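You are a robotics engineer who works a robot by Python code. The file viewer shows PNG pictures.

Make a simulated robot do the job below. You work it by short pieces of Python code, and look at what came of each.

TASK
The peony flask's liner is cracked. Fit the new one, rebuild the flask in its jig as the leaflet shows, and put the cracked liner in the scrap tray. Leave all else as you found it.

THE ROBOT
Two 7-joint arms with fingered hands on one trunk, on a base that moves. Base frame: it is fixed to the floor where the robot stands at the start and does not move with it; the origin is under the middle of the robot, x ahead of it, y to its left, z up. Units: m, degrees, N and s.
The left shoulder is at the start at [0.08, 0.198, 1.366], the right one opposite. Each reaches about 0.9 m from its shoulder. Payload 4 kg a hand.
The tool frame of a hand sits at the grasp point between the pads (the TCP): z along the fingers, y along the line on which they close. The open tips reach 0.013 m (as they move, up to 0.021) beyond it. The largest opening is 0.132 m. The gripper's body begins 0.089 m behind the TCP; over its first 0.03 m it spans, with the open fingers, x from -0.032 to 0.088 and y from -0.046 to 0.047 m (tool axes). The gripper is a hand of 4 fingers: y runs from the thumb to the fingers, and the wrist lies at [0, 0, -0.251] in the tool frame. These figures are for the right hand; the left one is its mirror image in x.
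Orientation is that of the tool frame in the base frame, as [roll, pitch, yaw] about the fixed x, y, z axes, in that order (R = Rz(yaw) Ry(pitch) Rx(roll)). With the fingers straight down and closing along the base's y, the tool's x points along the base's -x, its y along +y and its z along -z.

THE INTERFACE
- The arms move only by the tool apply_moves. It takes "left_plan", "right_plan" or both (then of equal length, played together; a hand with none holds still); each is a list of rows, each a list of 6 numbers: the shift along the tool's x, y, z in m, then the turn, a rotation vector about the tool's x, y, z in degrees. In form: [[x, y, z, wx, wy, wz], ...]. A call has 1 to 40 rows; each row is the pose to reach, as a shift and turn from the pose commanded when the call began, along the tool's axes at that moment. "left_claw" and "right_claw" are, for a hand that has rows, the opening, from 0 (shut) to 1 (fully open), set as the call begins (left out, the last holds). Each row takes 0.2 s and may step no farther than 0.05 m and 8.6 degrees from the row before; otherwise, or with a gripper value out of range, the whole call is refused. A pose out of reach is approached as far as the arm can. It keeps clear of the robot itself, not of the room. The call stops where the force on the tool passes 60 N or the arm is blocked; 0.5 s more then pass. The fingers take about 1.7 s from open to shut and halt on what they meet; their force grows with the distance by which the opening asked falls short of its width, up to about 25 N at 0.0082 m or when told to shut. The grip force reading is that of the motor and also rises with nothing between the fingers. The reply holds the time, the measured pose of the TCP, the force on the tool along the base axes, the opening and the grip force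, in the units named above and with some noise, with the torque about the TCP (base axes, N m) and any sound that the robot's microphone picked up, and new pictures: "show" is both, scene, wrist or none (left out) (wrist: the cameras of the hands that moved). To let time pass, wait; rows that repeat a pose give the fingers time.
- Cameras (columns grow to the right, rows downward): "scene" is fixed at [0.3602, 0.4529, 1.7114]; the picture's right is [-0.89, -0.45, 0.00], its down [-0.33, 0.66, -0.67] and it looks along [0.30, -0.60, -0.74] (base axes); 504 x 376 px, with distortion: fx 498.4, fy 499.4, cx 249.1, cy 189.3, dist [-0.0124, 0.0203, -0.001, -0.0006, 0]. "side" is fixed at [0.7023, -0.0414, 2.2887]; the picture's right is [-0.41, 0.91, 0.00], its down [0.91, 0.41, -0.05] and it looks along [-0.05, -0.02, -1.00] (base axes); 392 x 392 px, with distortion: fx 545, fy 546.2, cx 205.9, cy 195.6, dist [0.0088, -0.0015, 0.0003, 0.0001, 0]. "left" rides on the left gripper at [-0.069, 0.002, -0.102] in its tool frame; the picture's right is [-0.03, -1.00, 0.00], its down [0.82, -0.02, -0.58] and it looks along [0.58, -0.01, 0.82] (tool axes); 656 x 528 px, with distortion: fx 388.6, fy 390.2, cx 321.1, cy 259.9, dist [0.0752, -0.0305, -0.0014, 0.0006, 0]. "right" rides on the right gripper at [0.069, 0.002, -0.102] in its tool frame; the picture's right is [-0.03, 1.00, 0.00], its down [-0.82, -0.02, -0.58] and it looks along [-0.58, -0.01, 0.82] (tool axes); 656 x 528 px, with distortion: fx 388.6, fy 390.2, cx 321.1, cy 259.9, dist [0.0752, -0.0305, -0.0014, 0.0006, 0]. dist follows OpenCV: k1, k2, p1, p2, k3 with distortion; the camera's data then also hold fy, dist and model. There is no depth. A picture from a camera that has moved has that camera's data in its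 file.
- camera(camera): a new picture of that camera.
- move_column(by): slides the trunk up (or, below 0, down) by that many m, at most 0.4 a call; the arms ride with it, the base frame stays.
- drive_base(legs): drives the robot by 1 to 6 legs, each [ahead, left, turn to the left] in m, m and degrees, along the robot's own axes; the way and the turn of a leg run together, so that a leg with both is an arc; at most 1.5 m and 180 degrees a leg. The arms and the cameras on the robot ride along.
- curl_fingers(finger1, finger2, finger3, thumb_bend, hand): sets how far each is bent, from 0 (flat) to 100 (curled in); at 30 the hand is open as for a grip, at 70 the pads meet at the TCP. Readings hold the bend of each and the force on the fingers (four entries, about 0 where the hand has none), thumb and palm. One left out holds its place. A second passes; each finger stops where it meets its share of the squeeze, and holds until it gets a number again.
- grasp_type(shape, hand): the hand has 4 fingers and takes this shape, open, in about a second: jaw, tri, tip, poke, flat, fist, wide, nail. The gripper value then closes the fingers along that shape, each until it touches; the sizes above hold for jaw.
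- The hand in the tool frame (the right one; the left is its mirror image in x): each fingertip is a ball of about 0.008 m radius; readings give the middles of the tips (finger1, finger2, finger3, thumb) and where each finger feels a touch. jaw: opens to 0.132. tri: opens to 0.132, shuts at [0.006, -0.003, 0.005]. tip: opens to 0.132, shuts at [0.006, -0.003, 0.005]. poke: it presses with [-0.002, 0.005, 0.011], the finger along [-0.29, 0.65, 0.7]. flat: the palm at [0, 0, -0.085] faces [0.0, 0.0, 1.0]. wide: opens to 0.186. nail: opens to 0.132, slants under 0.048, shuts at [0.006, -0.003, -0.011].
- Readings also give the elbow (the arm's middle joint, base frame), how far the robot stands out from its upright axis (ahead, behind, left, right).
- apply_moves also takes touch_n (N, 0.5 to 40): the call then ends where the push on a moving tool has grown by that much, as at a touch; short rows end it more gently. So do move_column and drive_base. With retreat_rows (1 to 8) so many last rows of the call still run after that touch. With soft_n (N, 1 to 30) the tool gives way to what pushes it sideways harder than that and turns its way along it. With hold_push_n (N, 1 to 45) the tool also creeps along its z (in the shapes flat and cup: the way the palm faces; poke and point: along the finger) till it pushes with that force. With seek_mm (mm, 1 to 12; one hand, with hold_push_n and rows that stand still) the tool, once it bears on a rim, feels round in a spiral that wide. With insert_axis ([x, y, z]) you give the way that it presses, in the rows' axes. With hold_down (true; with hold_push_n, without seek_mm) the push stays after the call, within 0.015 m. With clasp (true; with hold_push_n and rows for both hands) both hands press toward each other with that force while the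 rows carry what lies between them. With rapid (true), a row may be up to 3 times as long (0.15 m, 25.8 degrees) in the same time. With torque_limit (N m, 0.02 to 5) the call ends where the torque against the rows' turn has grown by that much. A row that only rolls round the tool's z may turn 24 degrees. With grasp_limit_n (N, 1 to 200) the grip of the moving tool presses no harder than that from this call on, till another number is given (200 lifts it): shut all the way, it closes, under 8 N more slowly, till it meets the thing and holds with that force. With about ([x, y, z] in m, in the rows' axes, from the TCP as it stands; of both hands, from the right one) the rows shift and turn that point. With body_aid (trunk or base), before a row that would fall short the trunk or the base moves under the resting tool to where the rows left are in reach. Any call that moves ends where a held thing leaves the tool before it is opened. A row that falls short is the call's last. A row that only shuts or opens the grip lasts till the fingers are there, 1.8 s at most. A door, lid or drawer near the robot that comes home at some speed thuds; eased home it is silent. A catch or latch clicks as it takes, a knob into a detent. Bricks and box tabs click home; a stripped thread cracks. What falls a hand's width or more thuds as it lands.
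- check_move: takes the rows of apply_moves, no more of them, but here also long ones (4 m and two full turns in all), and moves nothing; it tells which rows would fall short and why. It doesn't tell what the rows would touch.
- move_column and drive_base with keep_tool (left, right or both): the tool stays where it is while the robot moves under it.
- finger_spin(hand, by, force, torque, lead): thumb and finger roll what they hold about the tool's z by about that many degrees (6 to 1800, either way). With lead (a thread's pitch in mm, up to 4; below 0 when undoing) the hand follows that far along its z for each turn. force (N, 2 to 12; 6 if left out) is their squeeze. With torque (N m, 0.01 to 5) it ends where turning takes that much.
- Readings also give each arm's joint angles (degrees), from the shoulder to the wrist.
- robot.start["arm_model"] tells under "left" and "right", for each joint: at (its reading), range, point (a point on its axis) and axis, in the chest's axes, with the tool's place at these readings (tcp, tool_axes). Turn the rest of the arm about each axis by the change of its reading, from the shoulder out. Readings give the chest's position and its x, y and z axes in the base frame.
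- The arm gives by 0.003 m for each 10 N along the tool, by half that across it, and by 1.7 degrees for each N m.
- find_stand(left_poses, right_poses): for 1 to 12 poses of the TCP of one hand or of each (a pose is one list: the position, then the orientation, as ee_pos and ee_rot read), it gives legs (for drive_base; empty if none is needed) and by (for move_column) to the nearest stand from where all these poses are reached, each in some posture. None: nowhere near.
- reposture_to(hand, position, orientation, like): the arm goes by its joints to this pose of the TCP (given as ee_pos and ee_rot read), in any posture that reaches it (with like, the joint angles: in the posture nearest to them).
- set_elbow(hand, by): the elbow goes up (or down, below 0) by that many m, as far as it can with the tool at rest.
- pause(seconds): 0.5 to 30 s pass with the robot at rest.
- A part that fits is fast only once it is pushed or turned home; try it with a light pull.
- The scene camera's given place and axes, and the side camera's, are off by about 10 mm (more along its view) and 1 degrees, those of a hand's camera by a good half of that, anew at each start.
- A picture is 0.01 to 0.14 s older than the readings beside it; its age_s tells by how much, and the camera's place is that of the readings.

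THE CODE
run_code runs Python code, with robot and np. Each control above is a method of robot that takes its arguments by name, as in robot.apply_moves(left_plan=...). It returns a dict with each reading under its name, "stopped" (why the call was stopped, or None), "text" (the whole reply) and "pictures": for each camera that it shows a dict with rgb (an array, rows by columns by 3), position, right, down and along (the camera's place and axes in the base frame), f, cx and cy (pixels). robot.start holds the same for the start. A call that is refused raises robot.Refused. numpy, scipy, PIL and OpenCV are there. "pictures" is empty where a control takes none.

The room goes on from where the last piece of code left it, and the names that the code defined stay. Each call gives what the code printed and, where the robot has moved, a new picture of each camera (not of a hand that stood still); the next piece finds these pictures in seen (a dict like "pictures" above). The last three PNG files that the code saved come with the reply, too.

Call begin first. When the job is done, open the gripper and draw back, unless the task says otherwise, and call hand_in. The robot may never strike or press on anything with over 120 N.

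Request:
begin()

```text
The code runs in /workdir/runs/start0.
time: 0.0
left_ee_pos: [0.3727, 0.1115, 0.9874]
left_ee_rot: [180.0, -0.1, -179.9]
left_contact_force: [-0.2, -0.1, -0.4]
left_wrist_torque: [0.0, 0.01, -0.02]
left_opening: 0.132
left_grip_force: 0.1
left_shape: jaw
left_bend: [30.0, 30.0, 30.0, 30.0]
left_finger forces: [0.0, 0.0, 0.0, 0.0, 0.0, 0.1]
left_fingertips: [[-0.0179, 0.0741, 0.0055], [0.0181, 0.0742, 0.005], [0.0175, -0.074, 0.0046], [-0.0176, -0.0744, 0.005]]
left_joint angles: [-16.4, -45.8, 84.4, 76.9, 113.7, 155.2, -139.9]
left_elbow: [0.092, 0.1947, 1.1399]
right_ee_pos: [0.3961, -0.234, 0.9872]
right_ee_rot: [-180.0, -0.1, -180.0]
right_contact_force: [0.9, 0.9, 0.2]
right_wrist_torque: [-0.02, 0.04, 0.03]
right_opening: 0.1321
right_grip_force: 0.0
right_shape: jaw
right_bend: [30.0, 30.0, 30.0, 30.0]
right_finger forces: [0.1, 0.0, 0.1, 0.0, 0.0, 0.1]
right_fingertips: [[0.0181, 0.0746, 0.0048], [-0.0176, 0.0741, 0.0049], [-0.0185, -0.0736, 0.0049], [0.0183, -0.0749, 0.0055]]
right_joint angles: [6.3, -38.3, 77.7, 78.6, 105.8, 163.9, 9.5]
right_elbow: [0.1105, -0.1991, 1.1276]
trunk travel left (down, up): [-0.775, 0.065]
robot x, y, heading: [0.0001, 0.0012, -0.1]
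stands out: [0.467, 0.275, 0.299, 0.316]
chest position: [0.0021, -0.0009, 1.3649]
chest axes: [[1.0, 0.0, -0.0011], [0.0, 1.0, 0.0002], [0.0011, -0.0002, 1.0]]
at 0 s; pictures: scene, right, left, side
```

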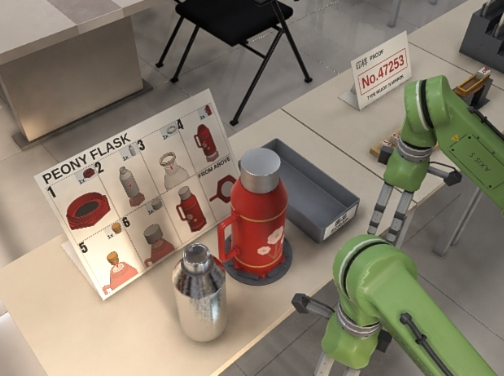

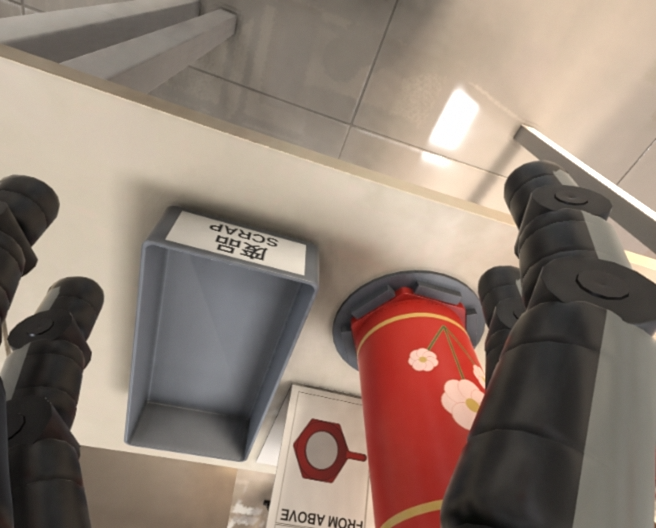

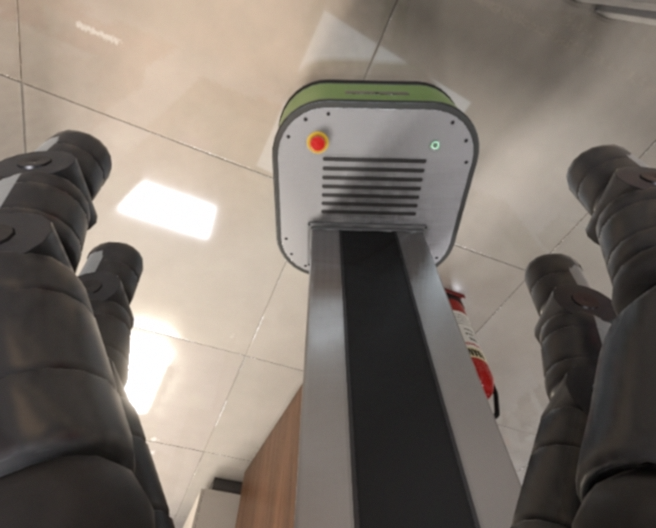

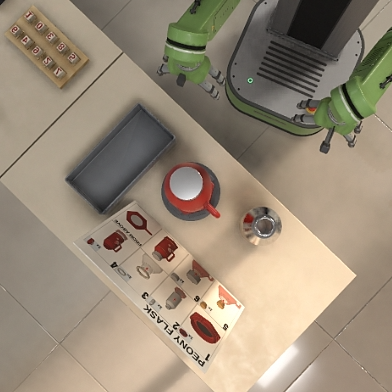

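```python
from PIL import Image
import cv2
S=robot.start
print(S.keys())
for k,p in S['pictures'].items():
    print(k,{a:b for a,b in p.items() if a!='rgb'})
print(S['arm_model'])
def up(img,box,s,name):
    x0,y0,x1,y1=box
    Image.fromarray(img[y0:y1,x0:x1]).resize((int((x1-x0)*s),int((y1-y0)*s)),Image.BICUBIC).save(name)
up(S['pictures']['scene']['rgb'],(20,70,320,360),4,'a.png')
up(S['pictures']['side']['rgb'],(50,90,310,392),4,'b.png')
```

```text
dict_keys(['stopped', 'text', 'time', 'left_ee_pos', 'left_ee_rot', 'left_contact_force', 'left_wrist_torque', 'left_opening', 'left_grip_force', 'left_shape', 'left_bend', 'left_finger forces', 'left_fingertips', 'left_joint angles', 'left_elbow', 'right_ee_pos', 'right_ee_rot', 'right_contact_force', 'right_wrist_torque', 'right_opening', 'right_grip_force', 'right_shape', 'right_bend', 'right_finger forces', 'right_fingertips', 'right_joint angles', 'right_elbow', 'trunk travel left (down, up)', 'robot x, y, heading', 'stands out', 'chest position', 'chest axes', 'pictures', 'arm_model'])
scene {'position': array([0.3602, 0.4529, 1.7114]), 'right': array([-0.8936, -0.4489,  0.    ]), 'down': array([-0.3332,  0.6632, -0.6702]), 'along': array([ 0.3009, -0.5989, -0.7422]), 'f': 498.4, 'cx': 249.1, 'cy': 189.3, 'fy': 499.4, 'dist': array([-0.0124,  0.0203, -0.001 , -0.0006,  0.    ]), 'model': 'radial', 'age_s': 0.03}
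right {'position': array([ 0.3282, -0.2318,  1.0881]), 'right': array([ 2.540e-02,  9.997e-01, -6.000e-04]), 'down': array([ 0.8167, -0.0203,  0.5767]), 'along': array([ 0.5765, -0.0151, -0.817 ]), 'f': 388.6, 'cx': 321.1, 'cy': 259.9, 'fy': 390.2, 'dist': array([ 0.0752, -0.0305, -0.0014,  0.0006,  0.    ]), 'model': 'radial', 'age_s': 0.042}
left {'position': array([0.4406, 0.1144, 1.0901]), 'right': array([ 2.570e-02, -9.997e-01, -3.000e-04]), 'down': array([-0.8153, -0.0212,  0.5786]), 'along': array([-0.5785, -0.0147, -0.8155]), 'f': 388.6, 'cx': 321.1, 'cy': 259.9, 'fy': 390.2, 'dist': array([ 0.0752, -0.0305, -0.0014,  0.0006,  0.    ]), 'model': 'radial', 'age_s': 0.051}
side {'position': array([ 0.7023, -0.0414,  2.2887]), 'right': array([-0.4095,  0.9123,  0.    ]), 'down': array([ 0.911 ,  0.4089, -0.0539]), 'along': array([-0.0492, -0.0221, -0.9985]), 'f': 545.0, 'cx': 205.9, 'cy': 195.6, 'fy': 546.2, 'dist': array([ 0.0088, -0.0015,  0.0003,  0.0001,  0.    ]), 'model': 'radial', 'age_s': 0.051}
{'left': {'at': [-16.35, -45.82, 84.39, 76.94, 113.7, 155.22, -139.94], 'range': [[-107.0, 107.0], [-66.0, 124.0], [-26.0, 95.0], [2.0, 147.0], [-164.0, 164.0], [-164.0, 164.0], [-172.0, 172.0]], 'point': [[0.0784, 0.1978, 0.1002], [0.0785, 0.1978, 0.0002], [-0.0369, 0.2317, -0.117], [0.0907, 0.1943, -0.2257], [0.1901, 0.1651, -0.216], [0.3697, 0.1124, -0.1265], [0.3698, 0.1124, -0.1965]], 'axis': [[-0.0011, 0.0002, 1.0], [-0.2815, -0.9595, -0.0001], [-0.2815, -0.9595, -0.0001], [-0.2815, -0.9595, -0.0001], [-0.8655, 0.254, -0.4317], [-0.6633, 0.5574, 0.4993], [-0.0011, 0.0001, 1.0]], 'slides': [False, False, False, False, False, False, False], 'tcp': [0.37, 0.1123, -0.3778], 'tool_axes': [[-1.0, -0.0001, -0.0011], [-0.0001, 1.0, -0.0001], [0.0011, -0.0001, -1.0]]},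 'right': {'at': [6.34, -38.3, 77.74, 78.61, 105.82, 163.86, 9.49], 'range': [[-107.0, 107.0], [-66.0, 124.0], [-26.0, 95.0], [2.0, 147.0], [-164.0, 164.0], [-164.0, 164.0], [-172.0, 172.0]], 'point': [[0.0784, -0.1972, 0.1003], [0.0785, -0.1973, 0.0003], [-0.0248, -0.1858, -0.1316], [0.109, -0.2007, -0.2383], [0.2115, -0.212, -0.2241], [0.3933, -0.2322, -0.1263], [0.3934, -0.2323, -0.1963]], 'axis': [[0.0011, -0.0002, -1.0], [-0.1104, -0.9939, 0.0001], [-0.1104, -0.9939, 0.0001], [-0.1104, -0.9939, 0.0001], [0.8766, -0.0974, 0.4712], [0.8547, 0.1426, -0.4991], [0.0013, -0.0002, -1.0]], 'slides': [False, False, False, False, False, False, False], 'tcp': [0.3937, -0.2323, -0.3777], 'tool_axes': [[-1.0, 0.0001, -0.0013], [0.0001, 1.0, -0.0002], [0.0013, -0.0002, -1.0]]}}
at 0 s; pictures: a.png, b.png
```

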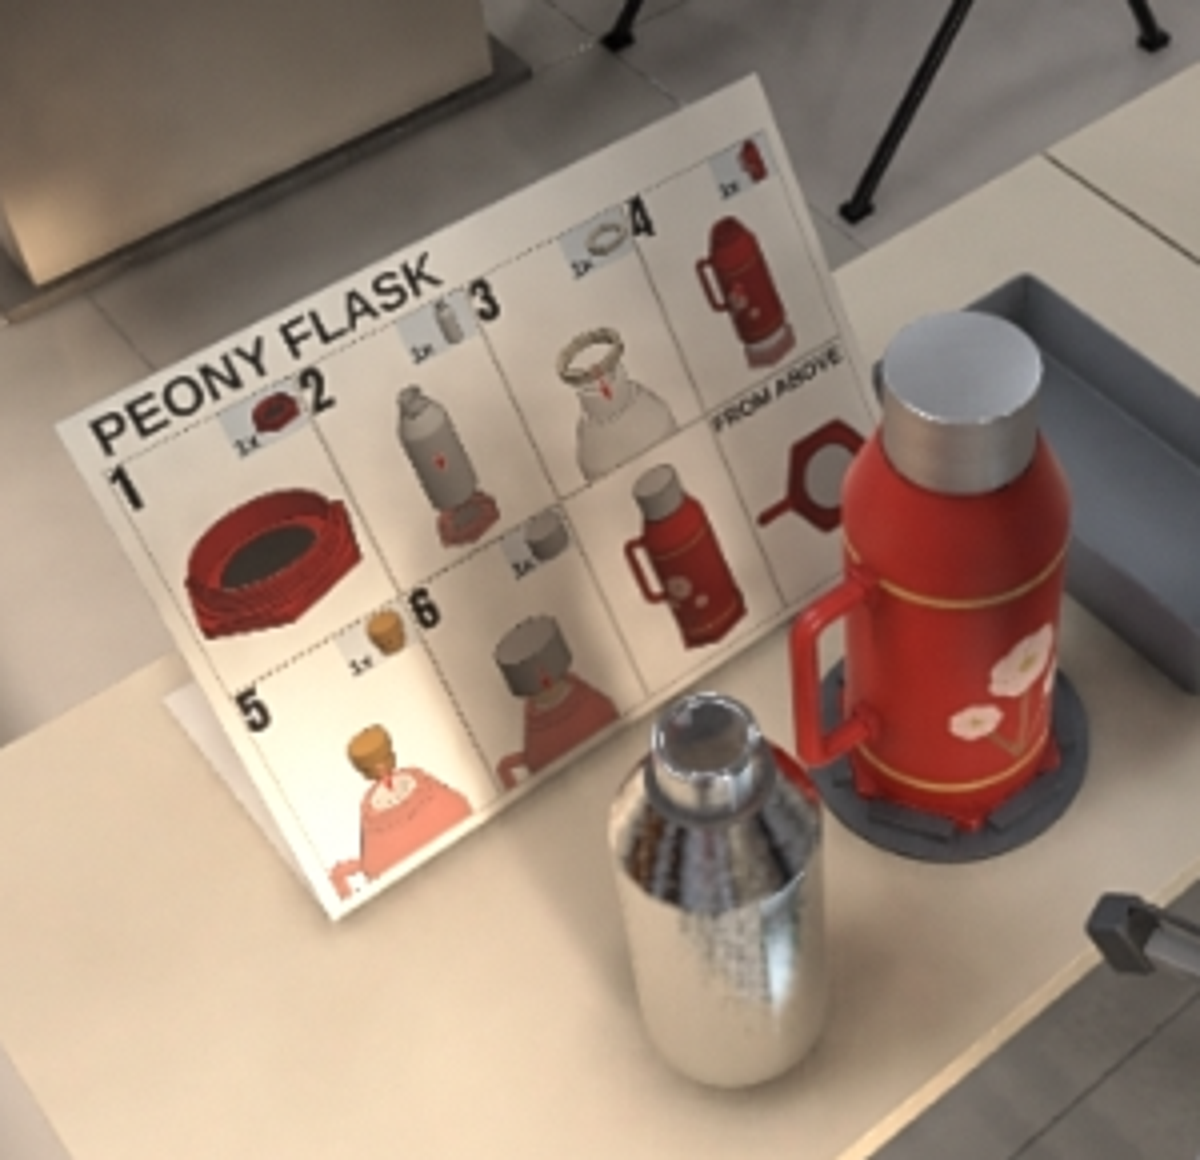

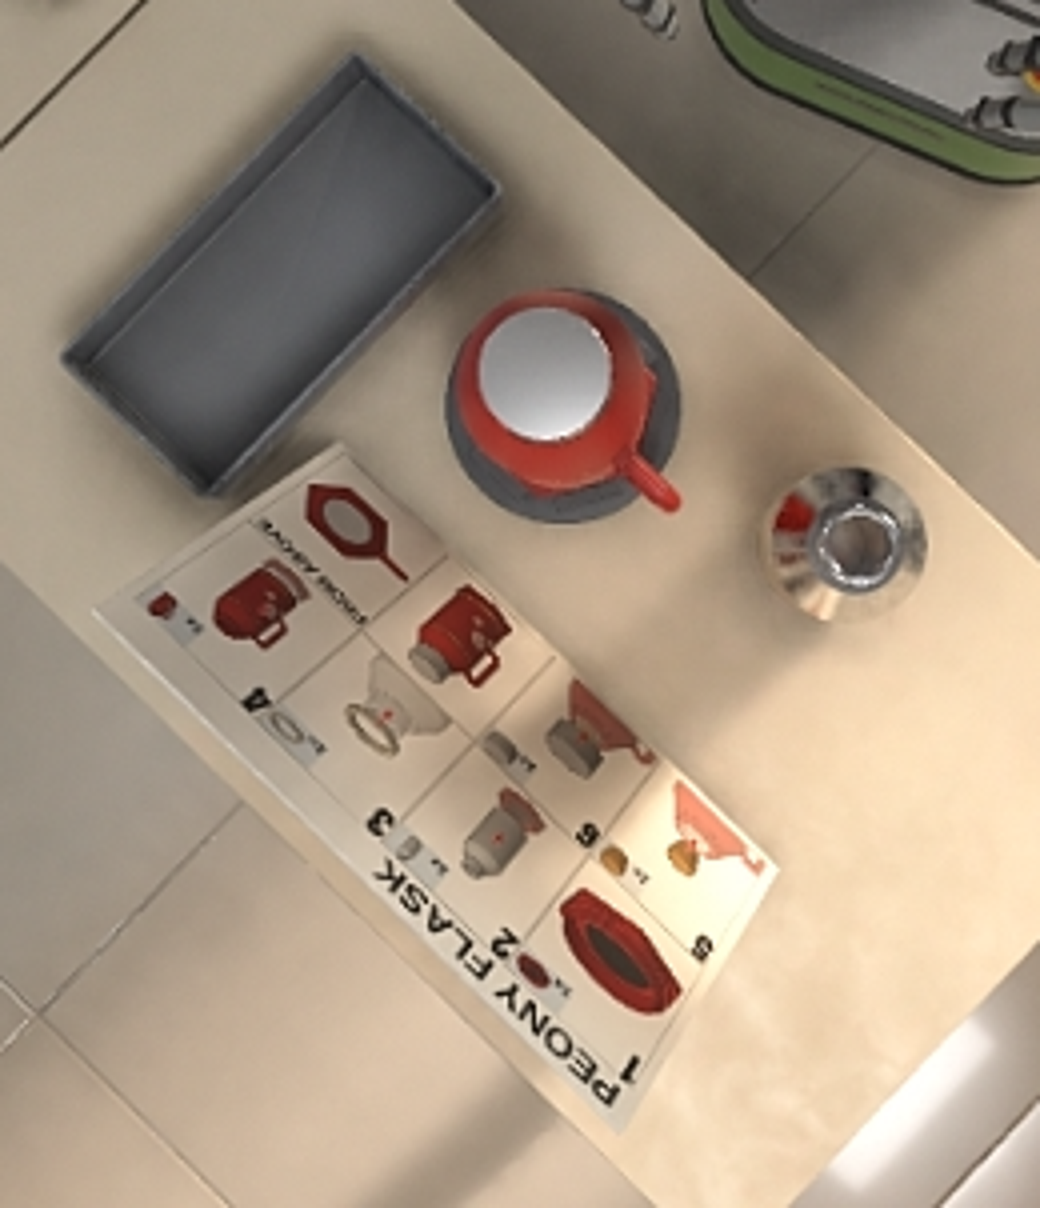

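```python
from scipy.spatial.transform import Rotation as Rot
np.set_printoptions(precision=4,suppress=True,linewidth=150)
def K(p): return np.array([[p['f'],0,p['cx']],[0,p['fy'],p['cy']],[0,0,1.]])
def Rc(p): return np.stack([p['right'],p['down'],p['along']],1)
def ray(p,u,v):
    x=cv2.undistortPoints(np.array([[[u,v]]],float),K(p),np.array(p['dist'],float))[0,0]
    d=Rc(p)@np.array([x[0],x[1],1]); return np.array(p['position'],float),d/np.linalg.norm(d)
def proj(p,X):
    X=np.atleast_2d(np.array(X,float)); Y=(X-p['position'])@Rc(p)
    return cv2.projectPoints(Y,np.zeros(3),np.zeros(3),K(p),np.array(p['dist'],float))[0][:,0]
def onz(p,u,v,z):
    o,d=ray(p,u,v); return o+d*(z-o[2])/d[2]
def tri(*obs):
    A=np.zeros((3,3));b=np.zeros(3);rs=[]
    for p,u,v in obs:
        o,d=ray(p,u,v);M=np.eye(3)-np.outer(d,d);A+=M;b+=M@o;rs.append((o,M))
    X=np.linalg.solve(A,b); return X,np.array([np.linalg.norm(M@(X-o)) for o,M in rs])
P=S['pictures'];sc=P['scene'];sd=P['side'];rr=P['right']
a=lambda x,y:(sc,20+x/4-.375,70+y/4-.375)
b=lambda x,y:(sd,50+x/4-.375,90+y/4-.375)
print('cup top',tri(a(962,370),b(545,373)))
print('liner top',tri(a(706,738),b(857,545)))
print('leaf bl',tri(a(335,920),b(780,870)))
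print('leaf tl',tri(a(55,422),b(620,1135)))
print('leaf tr',tri(a(755,73),b(93,610)))
print('tray far right',tri(a(1025,275),b(63,357),(rr,125,441)))
print('tray near left',tri((sc,320,243),b(500,188),(rr,317,285)))
print('tray near right',tri((sc,359,200),b(356,57),(rr,145,241)))
print('jig',tri(a(945,735),b(563,405)))
```

```text
cup top (array([ 0.6316, -0.1224,  1.0793]), array([0.0041, 0.0041]))
liner top (array([0.6474, 0.0786, 1.0412]), array([0.0027, 0.0027]))
leaf bl (array([0.8535, 0.1371, 0.8228]), array([0.0069, 0.0069]))
leaf tl (array([0.9926, 0.0814, 1.0659]), array([0.011, 0.011]))
leaf tr (array([ 0.8529, -0.3066,  1.0463]), array([0.0097, 0.0097]))
tray far right (array([ 0.7364, -0.444 ,  0.8412]), array([0.0057, 0.0128, 0.0136]))
tray near left (array([ 0.5233, -0.2216,  0.8158]), array([0.0217, 0.0066, 0.027 ]))
tray near right (array([ 0.4766, -0.3479,  0.8394]), array([0.0105, 0.0091, 0.0174]))
jig (array([ 0.6329, -0.1194,  0.798 ]), array([0.0018, 0.0018]))
at 0 s; pictures: none, as the robot has not moved
```

```python
ST={'r':S}
def upd(r):
    ST['r']=r; return r
def pose(h):
    r=ST['r']; return np.array(r[h+'_ee_pos'],float),Rot.from_euler('xyz',r[h+'_ee_rot'],degrees=True)
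def brief(r,h=None):
    if r.get('stopped'): print('STOPPED:',r['stopped'])
    for hh in ([h] if h else ['left','right']):
        print(hh,'t',r['time'],'p',r[hh+'_ee_pos'],'r',r[hh+'_ee_rot'],'F',r[hh+'_contact_force'],'T',r[hh+'_wrist_torque'],'op',r[hh+'_opening'],'g',r[hh+'_grip_force'],'ff',r[hh+'_finger forces'])
    known=('time','left_','right_','trunk','robot x','stands out','chest')
    for l in r['text'].split('\n'):
        if l.strip() and not l.startswith(known): print('  >>',l)
def rows_to(h,wps,step=0.03,astep=6.0,start=None):
    p0,R0=start if start is not None else pose(h)
    rows=[];pp,Rp=p0,R0
    for p,R in wps:
        p=np.array(p,float) if p is not None else pp; R=R if R is not None else Rp
        rv=(R*Rp.inv()).as_rotvec()
        n=int(max(1,np.ceil(np.linalg.norm(p-pp)/step),np.ceil(np.degrees(np.linalg.norm(rv))/astep)))
        for i in range(1,n+1):
            q=pp+(p-pp)*i/n; Q=Rot.from_rotvec(rv*i/n)*Rp
            rows.append(list(map(float,np.r_[R0.inv().apply(q-p0),(R0.inv()*Q).as_rotvec(degrees=True)])))
        pp,Rp=p,R
    return rows
def chk(h,wps,step=0.05,astep=8.5):
    r=robot.check_move(**{h+'_plan':rows_to(h,wps,step,astep)}); print(r['text']); return r
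def go(h,p=None,R=None,step=0.03,astep=6.0,claw=None,wps=None,hold=0,quiet=False,**kw):
    rows=rows_to(h,wps if wps is not None else [(p,R)],step,astep)
    rows+= [rows[-1]]*hold
    assert len(rows)<=40,len(rows)
    a={h+'_plan':rows}
    if claw is not None: a[h+'_claw']=claw
    r=upd(robot.apply_moves(**a,**kw))
    if not quiet or r.get('stopped'): brief(r,h)
    return r
def Rdown(yaw=0,tilt=0):
    # fingers down; tilt>0 swings the fingers forward (toward heading yaw)
    return Rot.from_euler('z',yaw,degrees=True)*Rot.from_euler('y',-tilt,degrees=True)*Rot.from_euler('xyz',[180,0,180],degrees=True)
print(Rdown(0,30).as_matrix())
for u,v in [(50+455/4,90),(50+1040/4,90+560/4),(356,276),(240,391),(0,178),(122,50)]:
    print(onz(sd,u,v,0.79))
chk('right',[((0.40,-0.23,1.22),Rdown(0,0)),((0.58,-0.06,1.22),Rdown(-10,15))])
```

```text
[[-0.866  0.     0.5  ]
 [ 0.     1.     0.   ]
 [-0.5    0.    -0.866]]
[ 0.4086 -0.3018  0.79  ]
[0.5975 0.2246 0.79  ]
[0.6607 0.389  0.79  ]
[1.0714 0.2251 0.79  ]
[ 0.8165 -0.6121  0.79  ]
[ 0.3537 -0.4547  0.79  ]
right hand would fall short: row 1, 2, 3, 4, 5, 6, 7, 8, 9, 10 (row 1: joint 3, 6 at its end (1 is at the shoulder); short by 0.007 m and 0.0 degrees; another posture of the arm reaches the last pose; with body_aid the robot looks for a place from which the rows are in reach)
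right fingertips at the last pose, as now bent (base frame): [[0.575, 0.017, 1.211], [0.609, 0.011, 1.22], [0.584, -0.135, 1.22], [0.55, -0.129, 1.211]]
at 0 s; pictures: scene, side
```

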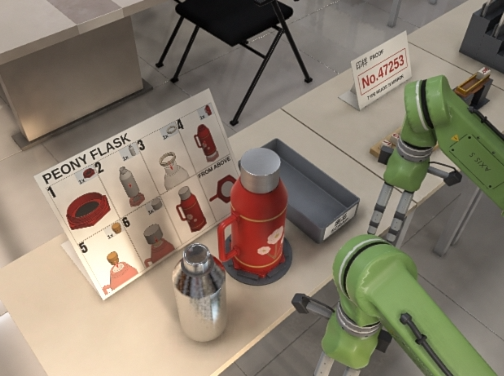

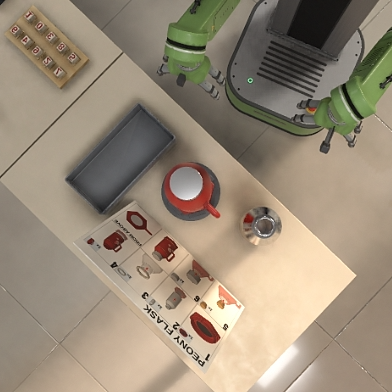

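```python
from scipy.optimize import least_squares
AM=S['arm_model']
def rodr(ax,t):
    x,y,z=ax;Kk=np.array([[0,-z,y],[z,0,-x],[-y,x,0]]);return np.eye(3)+np.sin(t)*Kk+(1-np.cos(t))*Kk@Kk
MD={h:dict(at=np.array(m['at']),ax=np.array([np.array(a_)/np.linalg.norm(a_) for a_ in m['axis']]),pt=np.array(m['point']),tcp=np.array(m['tcp']),R=Rot.from_matrix(np.array(m['tool_axes']).T).as_matrix(),rg=np.array(m['range'])) for h,m in AM.items()}
def fk(h,q,pts=False):
    m=MD[h];R=np.eye(3);t=np.zeros(3);PP=[]
    for i in range(7):
        PP.append(R@m['pt'][i]+t)
        Ri=rodr(m['ax'][i],np.radians(q[i]-m['at'][i]));ti=m['pt'][i]-Ri@m['pt'][i]
        t=R@ti+t;R=R@Ri
    if pts: return np.array(PP+[R@m['tcp']+t])
    return R@m['tcp']+t,R@m['R']
def chest():
    r=ST['r'];return np.array(r['chest position']),np.array(r['chest axes']).T
def ik(h,p,R,q0=None,ch=None,n=1,w=0.0):
    c,C=ch if ch is not None else chest()
    pl=C.T@(np.array(p)-c);Rl=C.T@R.as_matrix();m=MD[h];out=[]
    for k in range(n):
        s=np.array(q0,float) if (q0 is not None and k==0) else np.random.uniform(m['rg'][:,0],m['rg'][:,1])
        s=np.clip(s,m['rg'][:,0]+.5,m['rg'][:,1]-.5)
        def f(q):
            pp,RR=fk(h,q);return np.r_[(pp-pl)*100,cv2.Rodrigues(RR@Rl.T)[0][:,0]*30,w*(q-s)]
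        r=least_squares(f,s,bounds=(m['rg'][:,0],m['rg'][:,1]),max_nfev=40)
        out.append((np.linalg.norm(r.fun[:6]),r.x))
    out.sort(key=lambda x:x[0]);return out
for h in MD:
    print(h,fk(h,np.zeros(7),True),fk(h,np.zeros(7))[1])
import time
t=time.time()
for e,q in ik('right',(0.63,-0.12,1.06),Rdown(0,0),n=12): print(round(e,2),q.round(0))
print(time.time()-t)
```

```text
left [[ 0.0784  0.1978  0.1002]
 [ 0.0785  0.1978  0.0002]
 [ 0.0787  0.1978 -0.1677]
 [ 0.1149  0.1978 -0.3356]
 [ 0.079   0.1977 -0.4333]
 [ 0.0793  0.1977 -0.6408]
 [ 0.0794  0.1977 -0.7108]
 [ 0.0795  0.1977 -0.8921]] [[-0.0003  1.      0.0011]
 [ 1.      0.0003 -0.0003]
 [-0.0003  0.0011 -1.    ]]
right [[ 0.0784 -0.1972  0.1003]
 [ 0.0785 -0.1973  0.0003]
 [ 0.0787 -0.1973 -0.1676]
 [ 0.1149 -0.1974 -0.3356]
 [ 0.0789 -0.1973 -0.4332]
 [ 0.0791 -0.1973 -0.6407]
 [ 0.0791 -0.1973 -0.7107]
 [ 0.0793 -0.1974 -0.8921]] [[ 0.0001  1.      0.0011]
 [ 1.     -0.0001 -0.0003]
 [-0.0003  0.0011 -1.    ]]
0.0 [ -8.  32.  67.   2. 135. 127.  53.]
0.0 [ -8.  30.  55.  24. 125. 141.  43.]
0.0 [  -8.   31.   63.   12.   49. -133.  -33.]
0.0 [  -8.   31.   51.   30.   58. -145.  -24.]
2.15 [ -8.  65. -26.  80. 106. 164.  24.]
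40.82 [107. 124.  95. 112. 130. -51.  49.]
42.17 [107.  61.  95. 147. -65.  65. 172.]
43.98 [-107.  124.   95.  132.   69.   50.  -74.]
43.98 [-107.  124.   95.  132.   69.   50.  -74.]
44.08 [-107.   90.   95.  147.   50.   56.  -52.]
47.8 [  89.    9.   78.  147. -149. -163.   53.]
58.61 [ -31.  -48.   95.    2. -164.  -30. -172.]
2.004826545715332
at 0 s; pictures: none, as the robot has not moved
```

```python
m=MD['right']
g2,g3,g4=np.meshgrid(np.arange(-66,125,4),np.arange(-26,96,4),np.arange(2,148,5),indexing='ij')
Q=np.c_[g2.ravel(),g3.ravel(),g4.ravel()]
P0=fk('right',np.zeros(7),True)
def r2(v,a): 
    a=np.radians(a);return np.c_[v[0]*np.cos(a)-v[2]*np.sin(a),v[0]*np.sin(a)+v[2]*np.cos(a)]
W=r2(P0[2]-P0[1],Q[:,0])+r2(P0[3]-P0[2],Q[:,0]+Q[:,1])+r2(P0[5]-P0[3],Q.sum(1))
print(fk('right',[0,30,20,40,0,0,0],True)[4:6]-P0[1], r2(P0[2]-P0[1],30)+r2(P0[3]-P0[2],50)+r2(P0[5]-P0[3],90))
# forearm direction angle from straight down
for qq in ([0,0,0,0,0,164,0],):
    print(np.degrees(np.arccos(-fk('right',qq)[1][2,2])))
fa=Q.sum(1)
for tilt in (0,30,90):
    ok=np.abs(fa-tilt)<116
    T=W+0.251*np.array([np.sin(np.radians(tilt)),-np.cos(np.radians(tilt))])
    print('tilt',tilt)
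    for z in np.arange(0.05,-0.65,-0.05):
        s=ok&(np.abs(T[:,1]-z)<0.004)&(T[:,0]>0)
        print(' dz %.2f  (z %.2f at top)'%(z,z+1.43), (T[s,0].min().round(2),T[s,0].max().round(2)) if s.any() else None)
```

```text
[[ 0.3337  0.     -0.2615]
 [ 0.5411  0.0001 -0.2613]] [[ 0.5411 -0.2613]]
118.10401364924662
tilt 0
 dz 0.05  (z 1.48 at top) None
 dz 0.00  (z 1.43 at top) (np.float64(0.59), np.float64(0.59))
 dz -0.05  (z 1.38 at top) (np.float64(0.6), np.float64(0.62))
 dz -0.10  (z 1.33 at top) (np.float64(0.6), np.float64(0.63))
 dz -0.15  (z 1.28 at top) (np.float64(0.58), np.float64(0.64))
 dz -0.20  (z 1.23 at top) (np.float64(0.53), np.float64(0.64))
 dz -0.25  (z 1.18 at top) (np.float64(0.5), np.float64(0.65))
 dz -0.30  (z 1.13 at top) (np.float64(0.48), np.float64(0.64))
 dz -0.35  (z 1.08 at top) (np.float64(0.42), np.float64(0.64))
 dz -0.40  (z 1.03 at top) (np.float64(0.07), np.float64(0.63))
 dz -0.45  (z 0.98 at top) (np.float64(0.05), np.float64(0.62))
 dz -0.50  (z 0.93 at top) (np.float64(0.01), np.float64(0.6))
 dz -0.55  (z 0.88 at top) (np.float64(0.0), np.float64(0.57))
 dz -0.60  (z 0.83 at top) (np.float64(0.0), np.float64(0.55))
tilt 30
 dz 0.05  (z 1.48 at top) (np.float64(0.56), np.float64(0.72))
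 dz 0.00  (z 1.43 at top) (np.float64(0.56), np.float64(0.73))
 dz -0.05  (z 1.38 at top) (np.float64(0.54), np.float64(0.75))
 dz -0.10  (z 1.33 at top) (np.float64(0.52), np.float64(0.76))
 dz -0.15  (z 1.28 at top) (np.float64(0.49), np.float64(0.77))
 dz -0.20  (z 1.23 at top) (np.float64(0.29), np.float64(0.77))
 dz -0.25  (z 1.18 at top) (np.float64(0.21), np.float64(0.77))
 dz -0.30  (z 1.13 at top) (np.float64(0.21), np.float64(0.77))
 dz -0.35  (z 1.08 at top) (np.float64(0.21), np.float64(0.76))
 dz -0.40  (z 1.03 at top) (np.float64(0.19), np.float64(0.75))
 dz -0.45  (z 0.98 at top) (np.float64(0.15), np.float64(0.73))
 dz -0.50  (z 0.93 at top) (np.float64(0.08), np.float64(0.71))
 dz -0.55  (z 0.88 at top) (np.float64(0.03), np.float64(0.68))
 dz -0.60  (z 0.83 at top) (np.float64(0.01), np.float64(0.65))
tilt 90
 dz 0.05  (z 1.48 at top) (np.float64(0.3), np.float64(0.9))
 dz 0.00  (z 1.43 at top) (np.float64(0.33), np.float64(0.9))
 dz -0.05  (z 1.38 at top) (np.float64(0.34), np.float64(0.9))
 dz -0.10  (z 1.33 at top) (np.float64(0.34), np.float64(0.89))
 dz -0.15  (z 1.28 at top) (np.float64(0.33), np.float64(0.88))
 dz -0.20  (z 1.23 at top) (np.float64(0.32), np.float64(0.87))
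 dz -0.25  (z 1.18 at top) (np.float64(0.26), np.float64(0.85))
 dz -0.30  (z 1.13 at top) (np.float64(0.16), np.float64(0.83))
 dz -0.35  (z 1.08 at top) (np.float64(0.14), np.float64(0.8))
 dz -0.40  (z 1.03 at top) (np.float64(0.02), np.float64(0.76))
 dz -0.45  (z 0.98 at top) (np.float64(0.02), np.float64(0.72))
 dz -0.50  (z 0.93 at top) (np.float64(0.0), np.float64(0.66))
 dz -0.55  (z 0.88 at top) (np.float64(0.0), np.float64(0.6))
 dz -0.60  (z 0.83 at top) (np.float64(0.0), np.float64(0.5))
at 0 s; pictures: none, as the robot has not moved
```

```python
r=upd(robot.move_column(by=0.06));brief(r)
print(r['trunk travel left (down, up)'],r['chest position'])
chk('right',[((0.42,-0.23,1.10),Rdown(0,30)),((0.50,-0.20,1.20),Rdown(0,35)),((0.66,-0.03,1.18),Rdown(-15,20))])
```

```text
left t 1.3 p [0.3716, 0.1124, 1.0456] r [180.0, -0.1, -179.9] F [0.2, 0.2, 0.3] T [0.0, -0.03, -0.01] op 0.132 g 0.1 ff [0.0, 0.0, 0.0, 0.0, 0.1, 0.0]
right t 1.3 p [0.3956, -0.2328, 1.0465] r [-180.0, -0.1, -180.0] F [-0.1, 0.0, 0.0] T [-0.01, -0.02, 0.01] op 0.1321 g 0.0 ff [0.0, 0.1, 0.0, 0.0, 0.1, 0.0]
[-0.835, 0.005] [0.0021, 0.0001, 1.421]
every row is in reach
right fingertips at the last pose, as now bent (base frame): [[0.663, 0.046, 1.171], [0.696, 0.037, 1.183], [0.658, -0.106, 1.183], [0.625, -0.097, 1.17]]
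at 1 s; pictures: scene, right, left, side
```

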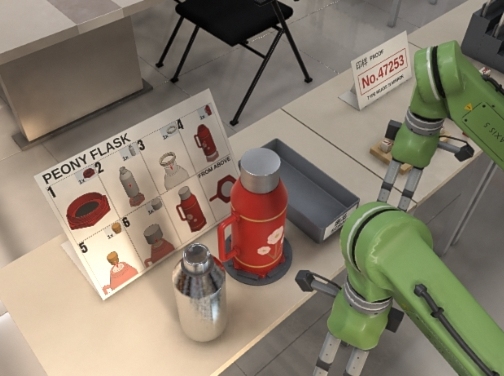

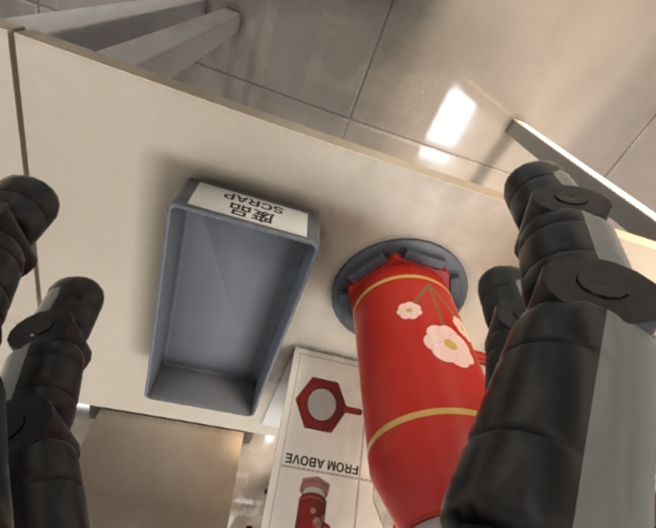

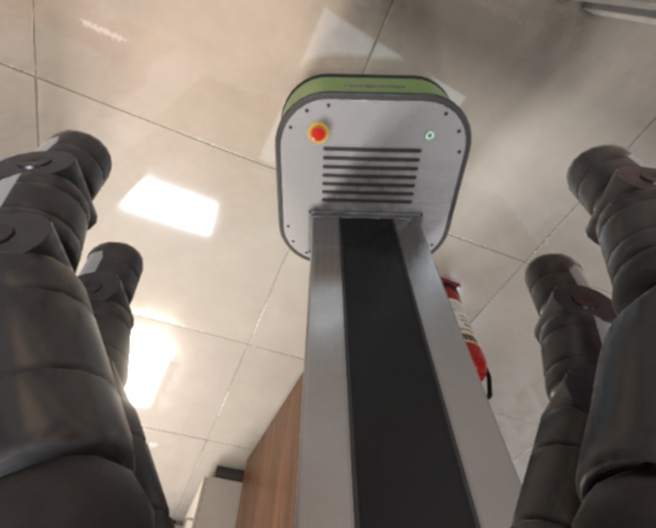

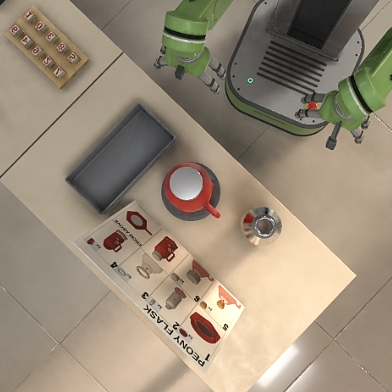

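```python
PIC={}
def cam(name,key=None):
    r=robot.camera(camera=name);p=r['pictures'][name]
    if key: PIC[key]=p
    return p
def sv(p,name,box=None,s=2,flip=False):
    im=p['rgb']
    if box: im=im[box[1]:box[3],box[0]:box[2]]
    if flip: im=im[::-1,::-1]
    Image.fromarray(np.ascontiguousarray(im)).resize((int(im.shape[1]*s),int(im.shape[0]*s)),Image.BICUBIC).save(name)
PIC['r0']=rr;PIC['r1']=seen['right']
r=upd(robot.grasp_type(shape='wide',hand='right'))
go('right',wps=[((0.42,-0.23,1.10),Rdown(0,30)),((0.48,-0.20,1.20),Rdown(0,30))])
cam('right','r2')
go('right',(0.69,-0.04,1.17),Rdown(-18,5))
p=cam('right','r3');sv(p,'a.png',flip=True);sv(PIC['r2'],'b.png',flip=True)
```

```text
right t 4.9 p [0.4803, -0.2015, 1.1993] r [180.0, 29.8, -179.9] F [-0.4, 0.2, -0.4] T [0.02, 0.01, 0.02] op 0.1828 g 0.0 ff [0.0, 0.0, 0.0, 0.1, 0.1, 0.0]
  >> right joints allow a turn about the tool's z of: [150.0, -210.0]
right t 8.0 p [0.6886, -0.0395, 1.1729] r [179.8, 5.2, 162.0] F [-0.1, -0.6, -0.2] T [0.02, -0.01, 0.01] op 0.1828 g 0.0 ff [0.1, 0.1, 0.0, 0.0, 0.1, 0.0]
  >> right joints allow a turn about the tool's z of: [110.0, -250.0]
at 8 s; pictures: scene, right, side, a.png, b.png
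```

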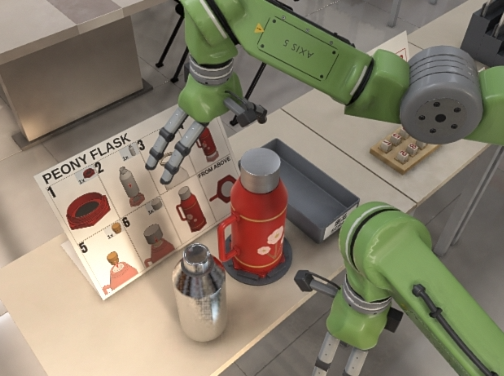

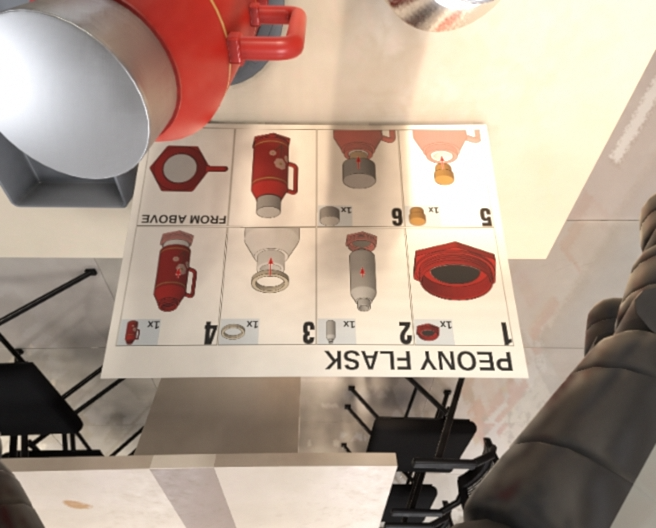

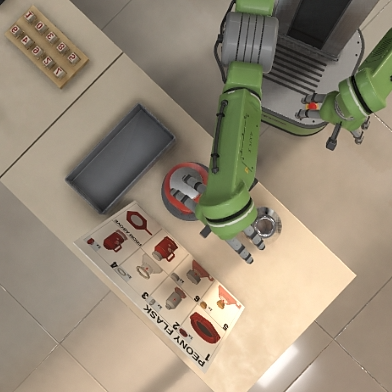

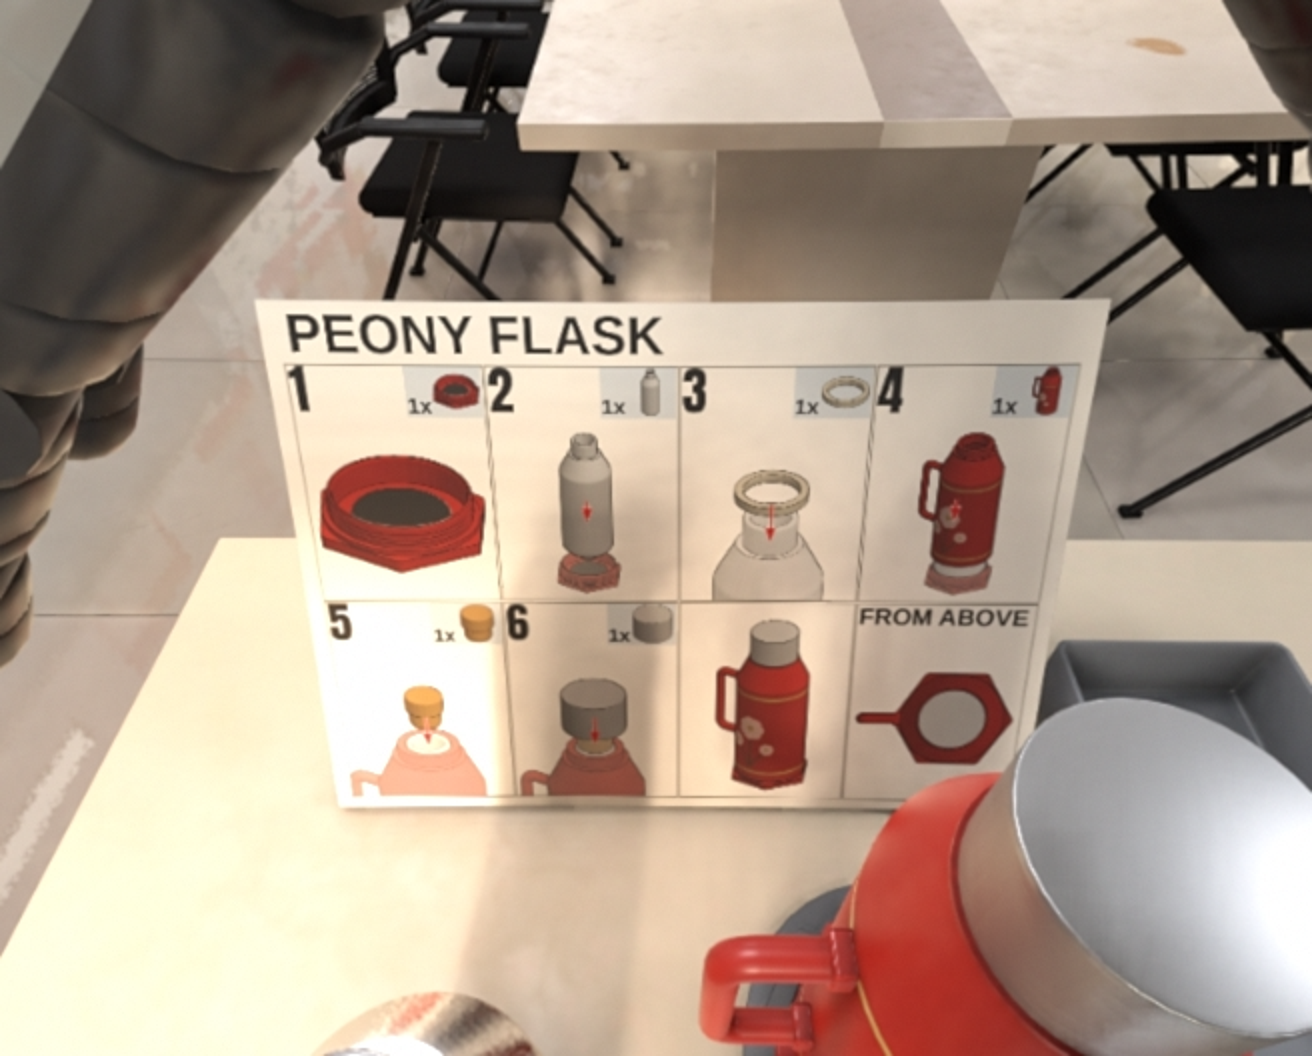

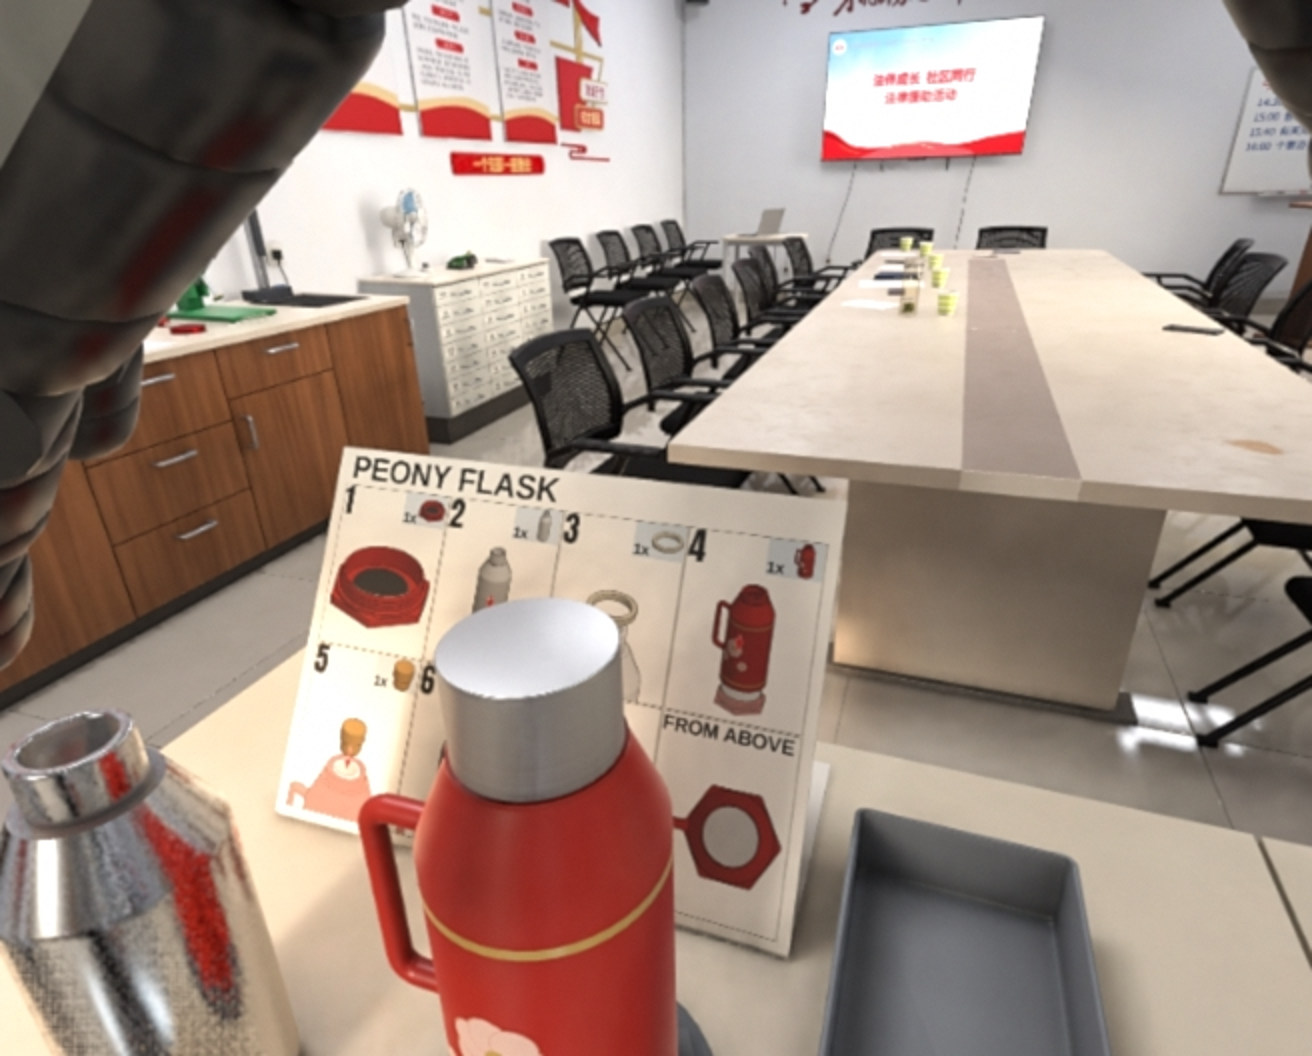

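```python
go('right',(0.77,-0.06,1.11),Rdown(-18,20))
p=cam('right','r4');sv(p,'a.png',box=(0,0,656,400),s=2.5,flip=True)
go('right',(0.66,-0.03,1.20),Rdown(-10,0))
cam('right','r5')
go('right',(0.68,-0.12,1.20),Rdown(40,0))
cam('right','r6')
go('right',(0.66,0.0,1.20),Rdown(-65,0))
cam('right','r7')
def sheet(keys,name,cols=2,s=1.0,flip=True):
    ims=[PIC[k]['rgb'][::-1,::-1] if flip else PIC[k]['rgb'] for k in keys]
    while len(ims)%cols: ims.append(ims[0]*0)
    im=np.vstack([np.hstack(ims[i:i+cols]) for i in range(0,len(ims),cols)])
    Image.fromarray(im).resize((int(im.shape[1]*s),int(im.shape[0]*s)),Image.BICUBIC).save(name)
sheet(['r5','r6','r7'],'b.png')
```

```text
right t 9.8 p [0.7699, -0.0592, 1.1091] r [-180.0, 19.9, 161.9] F [0.3, 0.1, 0.3] T [-0.02, -0.01, 0.03] op 0.1828 g 0.0 ff [0.0, 0.1, 0.0, 0.0, 0.0, 0.1]
  >> right joints allow a turn about the tool's z of: [80.0, -270.0]
right t 11.4 p [0.6596, -0.0304, 1.2006] r [-179.9, 0.3, 169.8] F [-0.3, 1.3, -0.4] T [-0.02, -0.03, -0.02] op 0.1828 g 0.3 ff [0.0, 0.0, 0.1, 0.0, 0.0, 0.1]
  >> right joints allow a turn about the tool's z of: [130.0, -240.0]
right t 14.2 p [0.6804, -0.1192, 1.2008] r [179.7, -0.4, -139.8] F [0.0, -0.5, 0.2] T [-0.01, 0.02, 0.01] op 0.1828 g 0.1 ff [0.0, 0.1, 0.1, 0.0, 0.0, 0.0]
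  >> right joints allow a turn about the tool's z of: [190.0, -180.0]
right t 18.3 p [0.6612, 0.0021, 1.1974] r [179.5, 0.0, 115.1] F [-0.5, 0.0, 0.1] T [-0.01, 0.01, 0.0] op 0.1828 g 0.1 ff [0.1, 0.1, 0.1, 0.1, 0.1, 0.0]
  >> right joints allow a turn about the tool's z of: [70.0, -300.0]
at 18 s; pictures: scene, right, side, a.png, b.png
```

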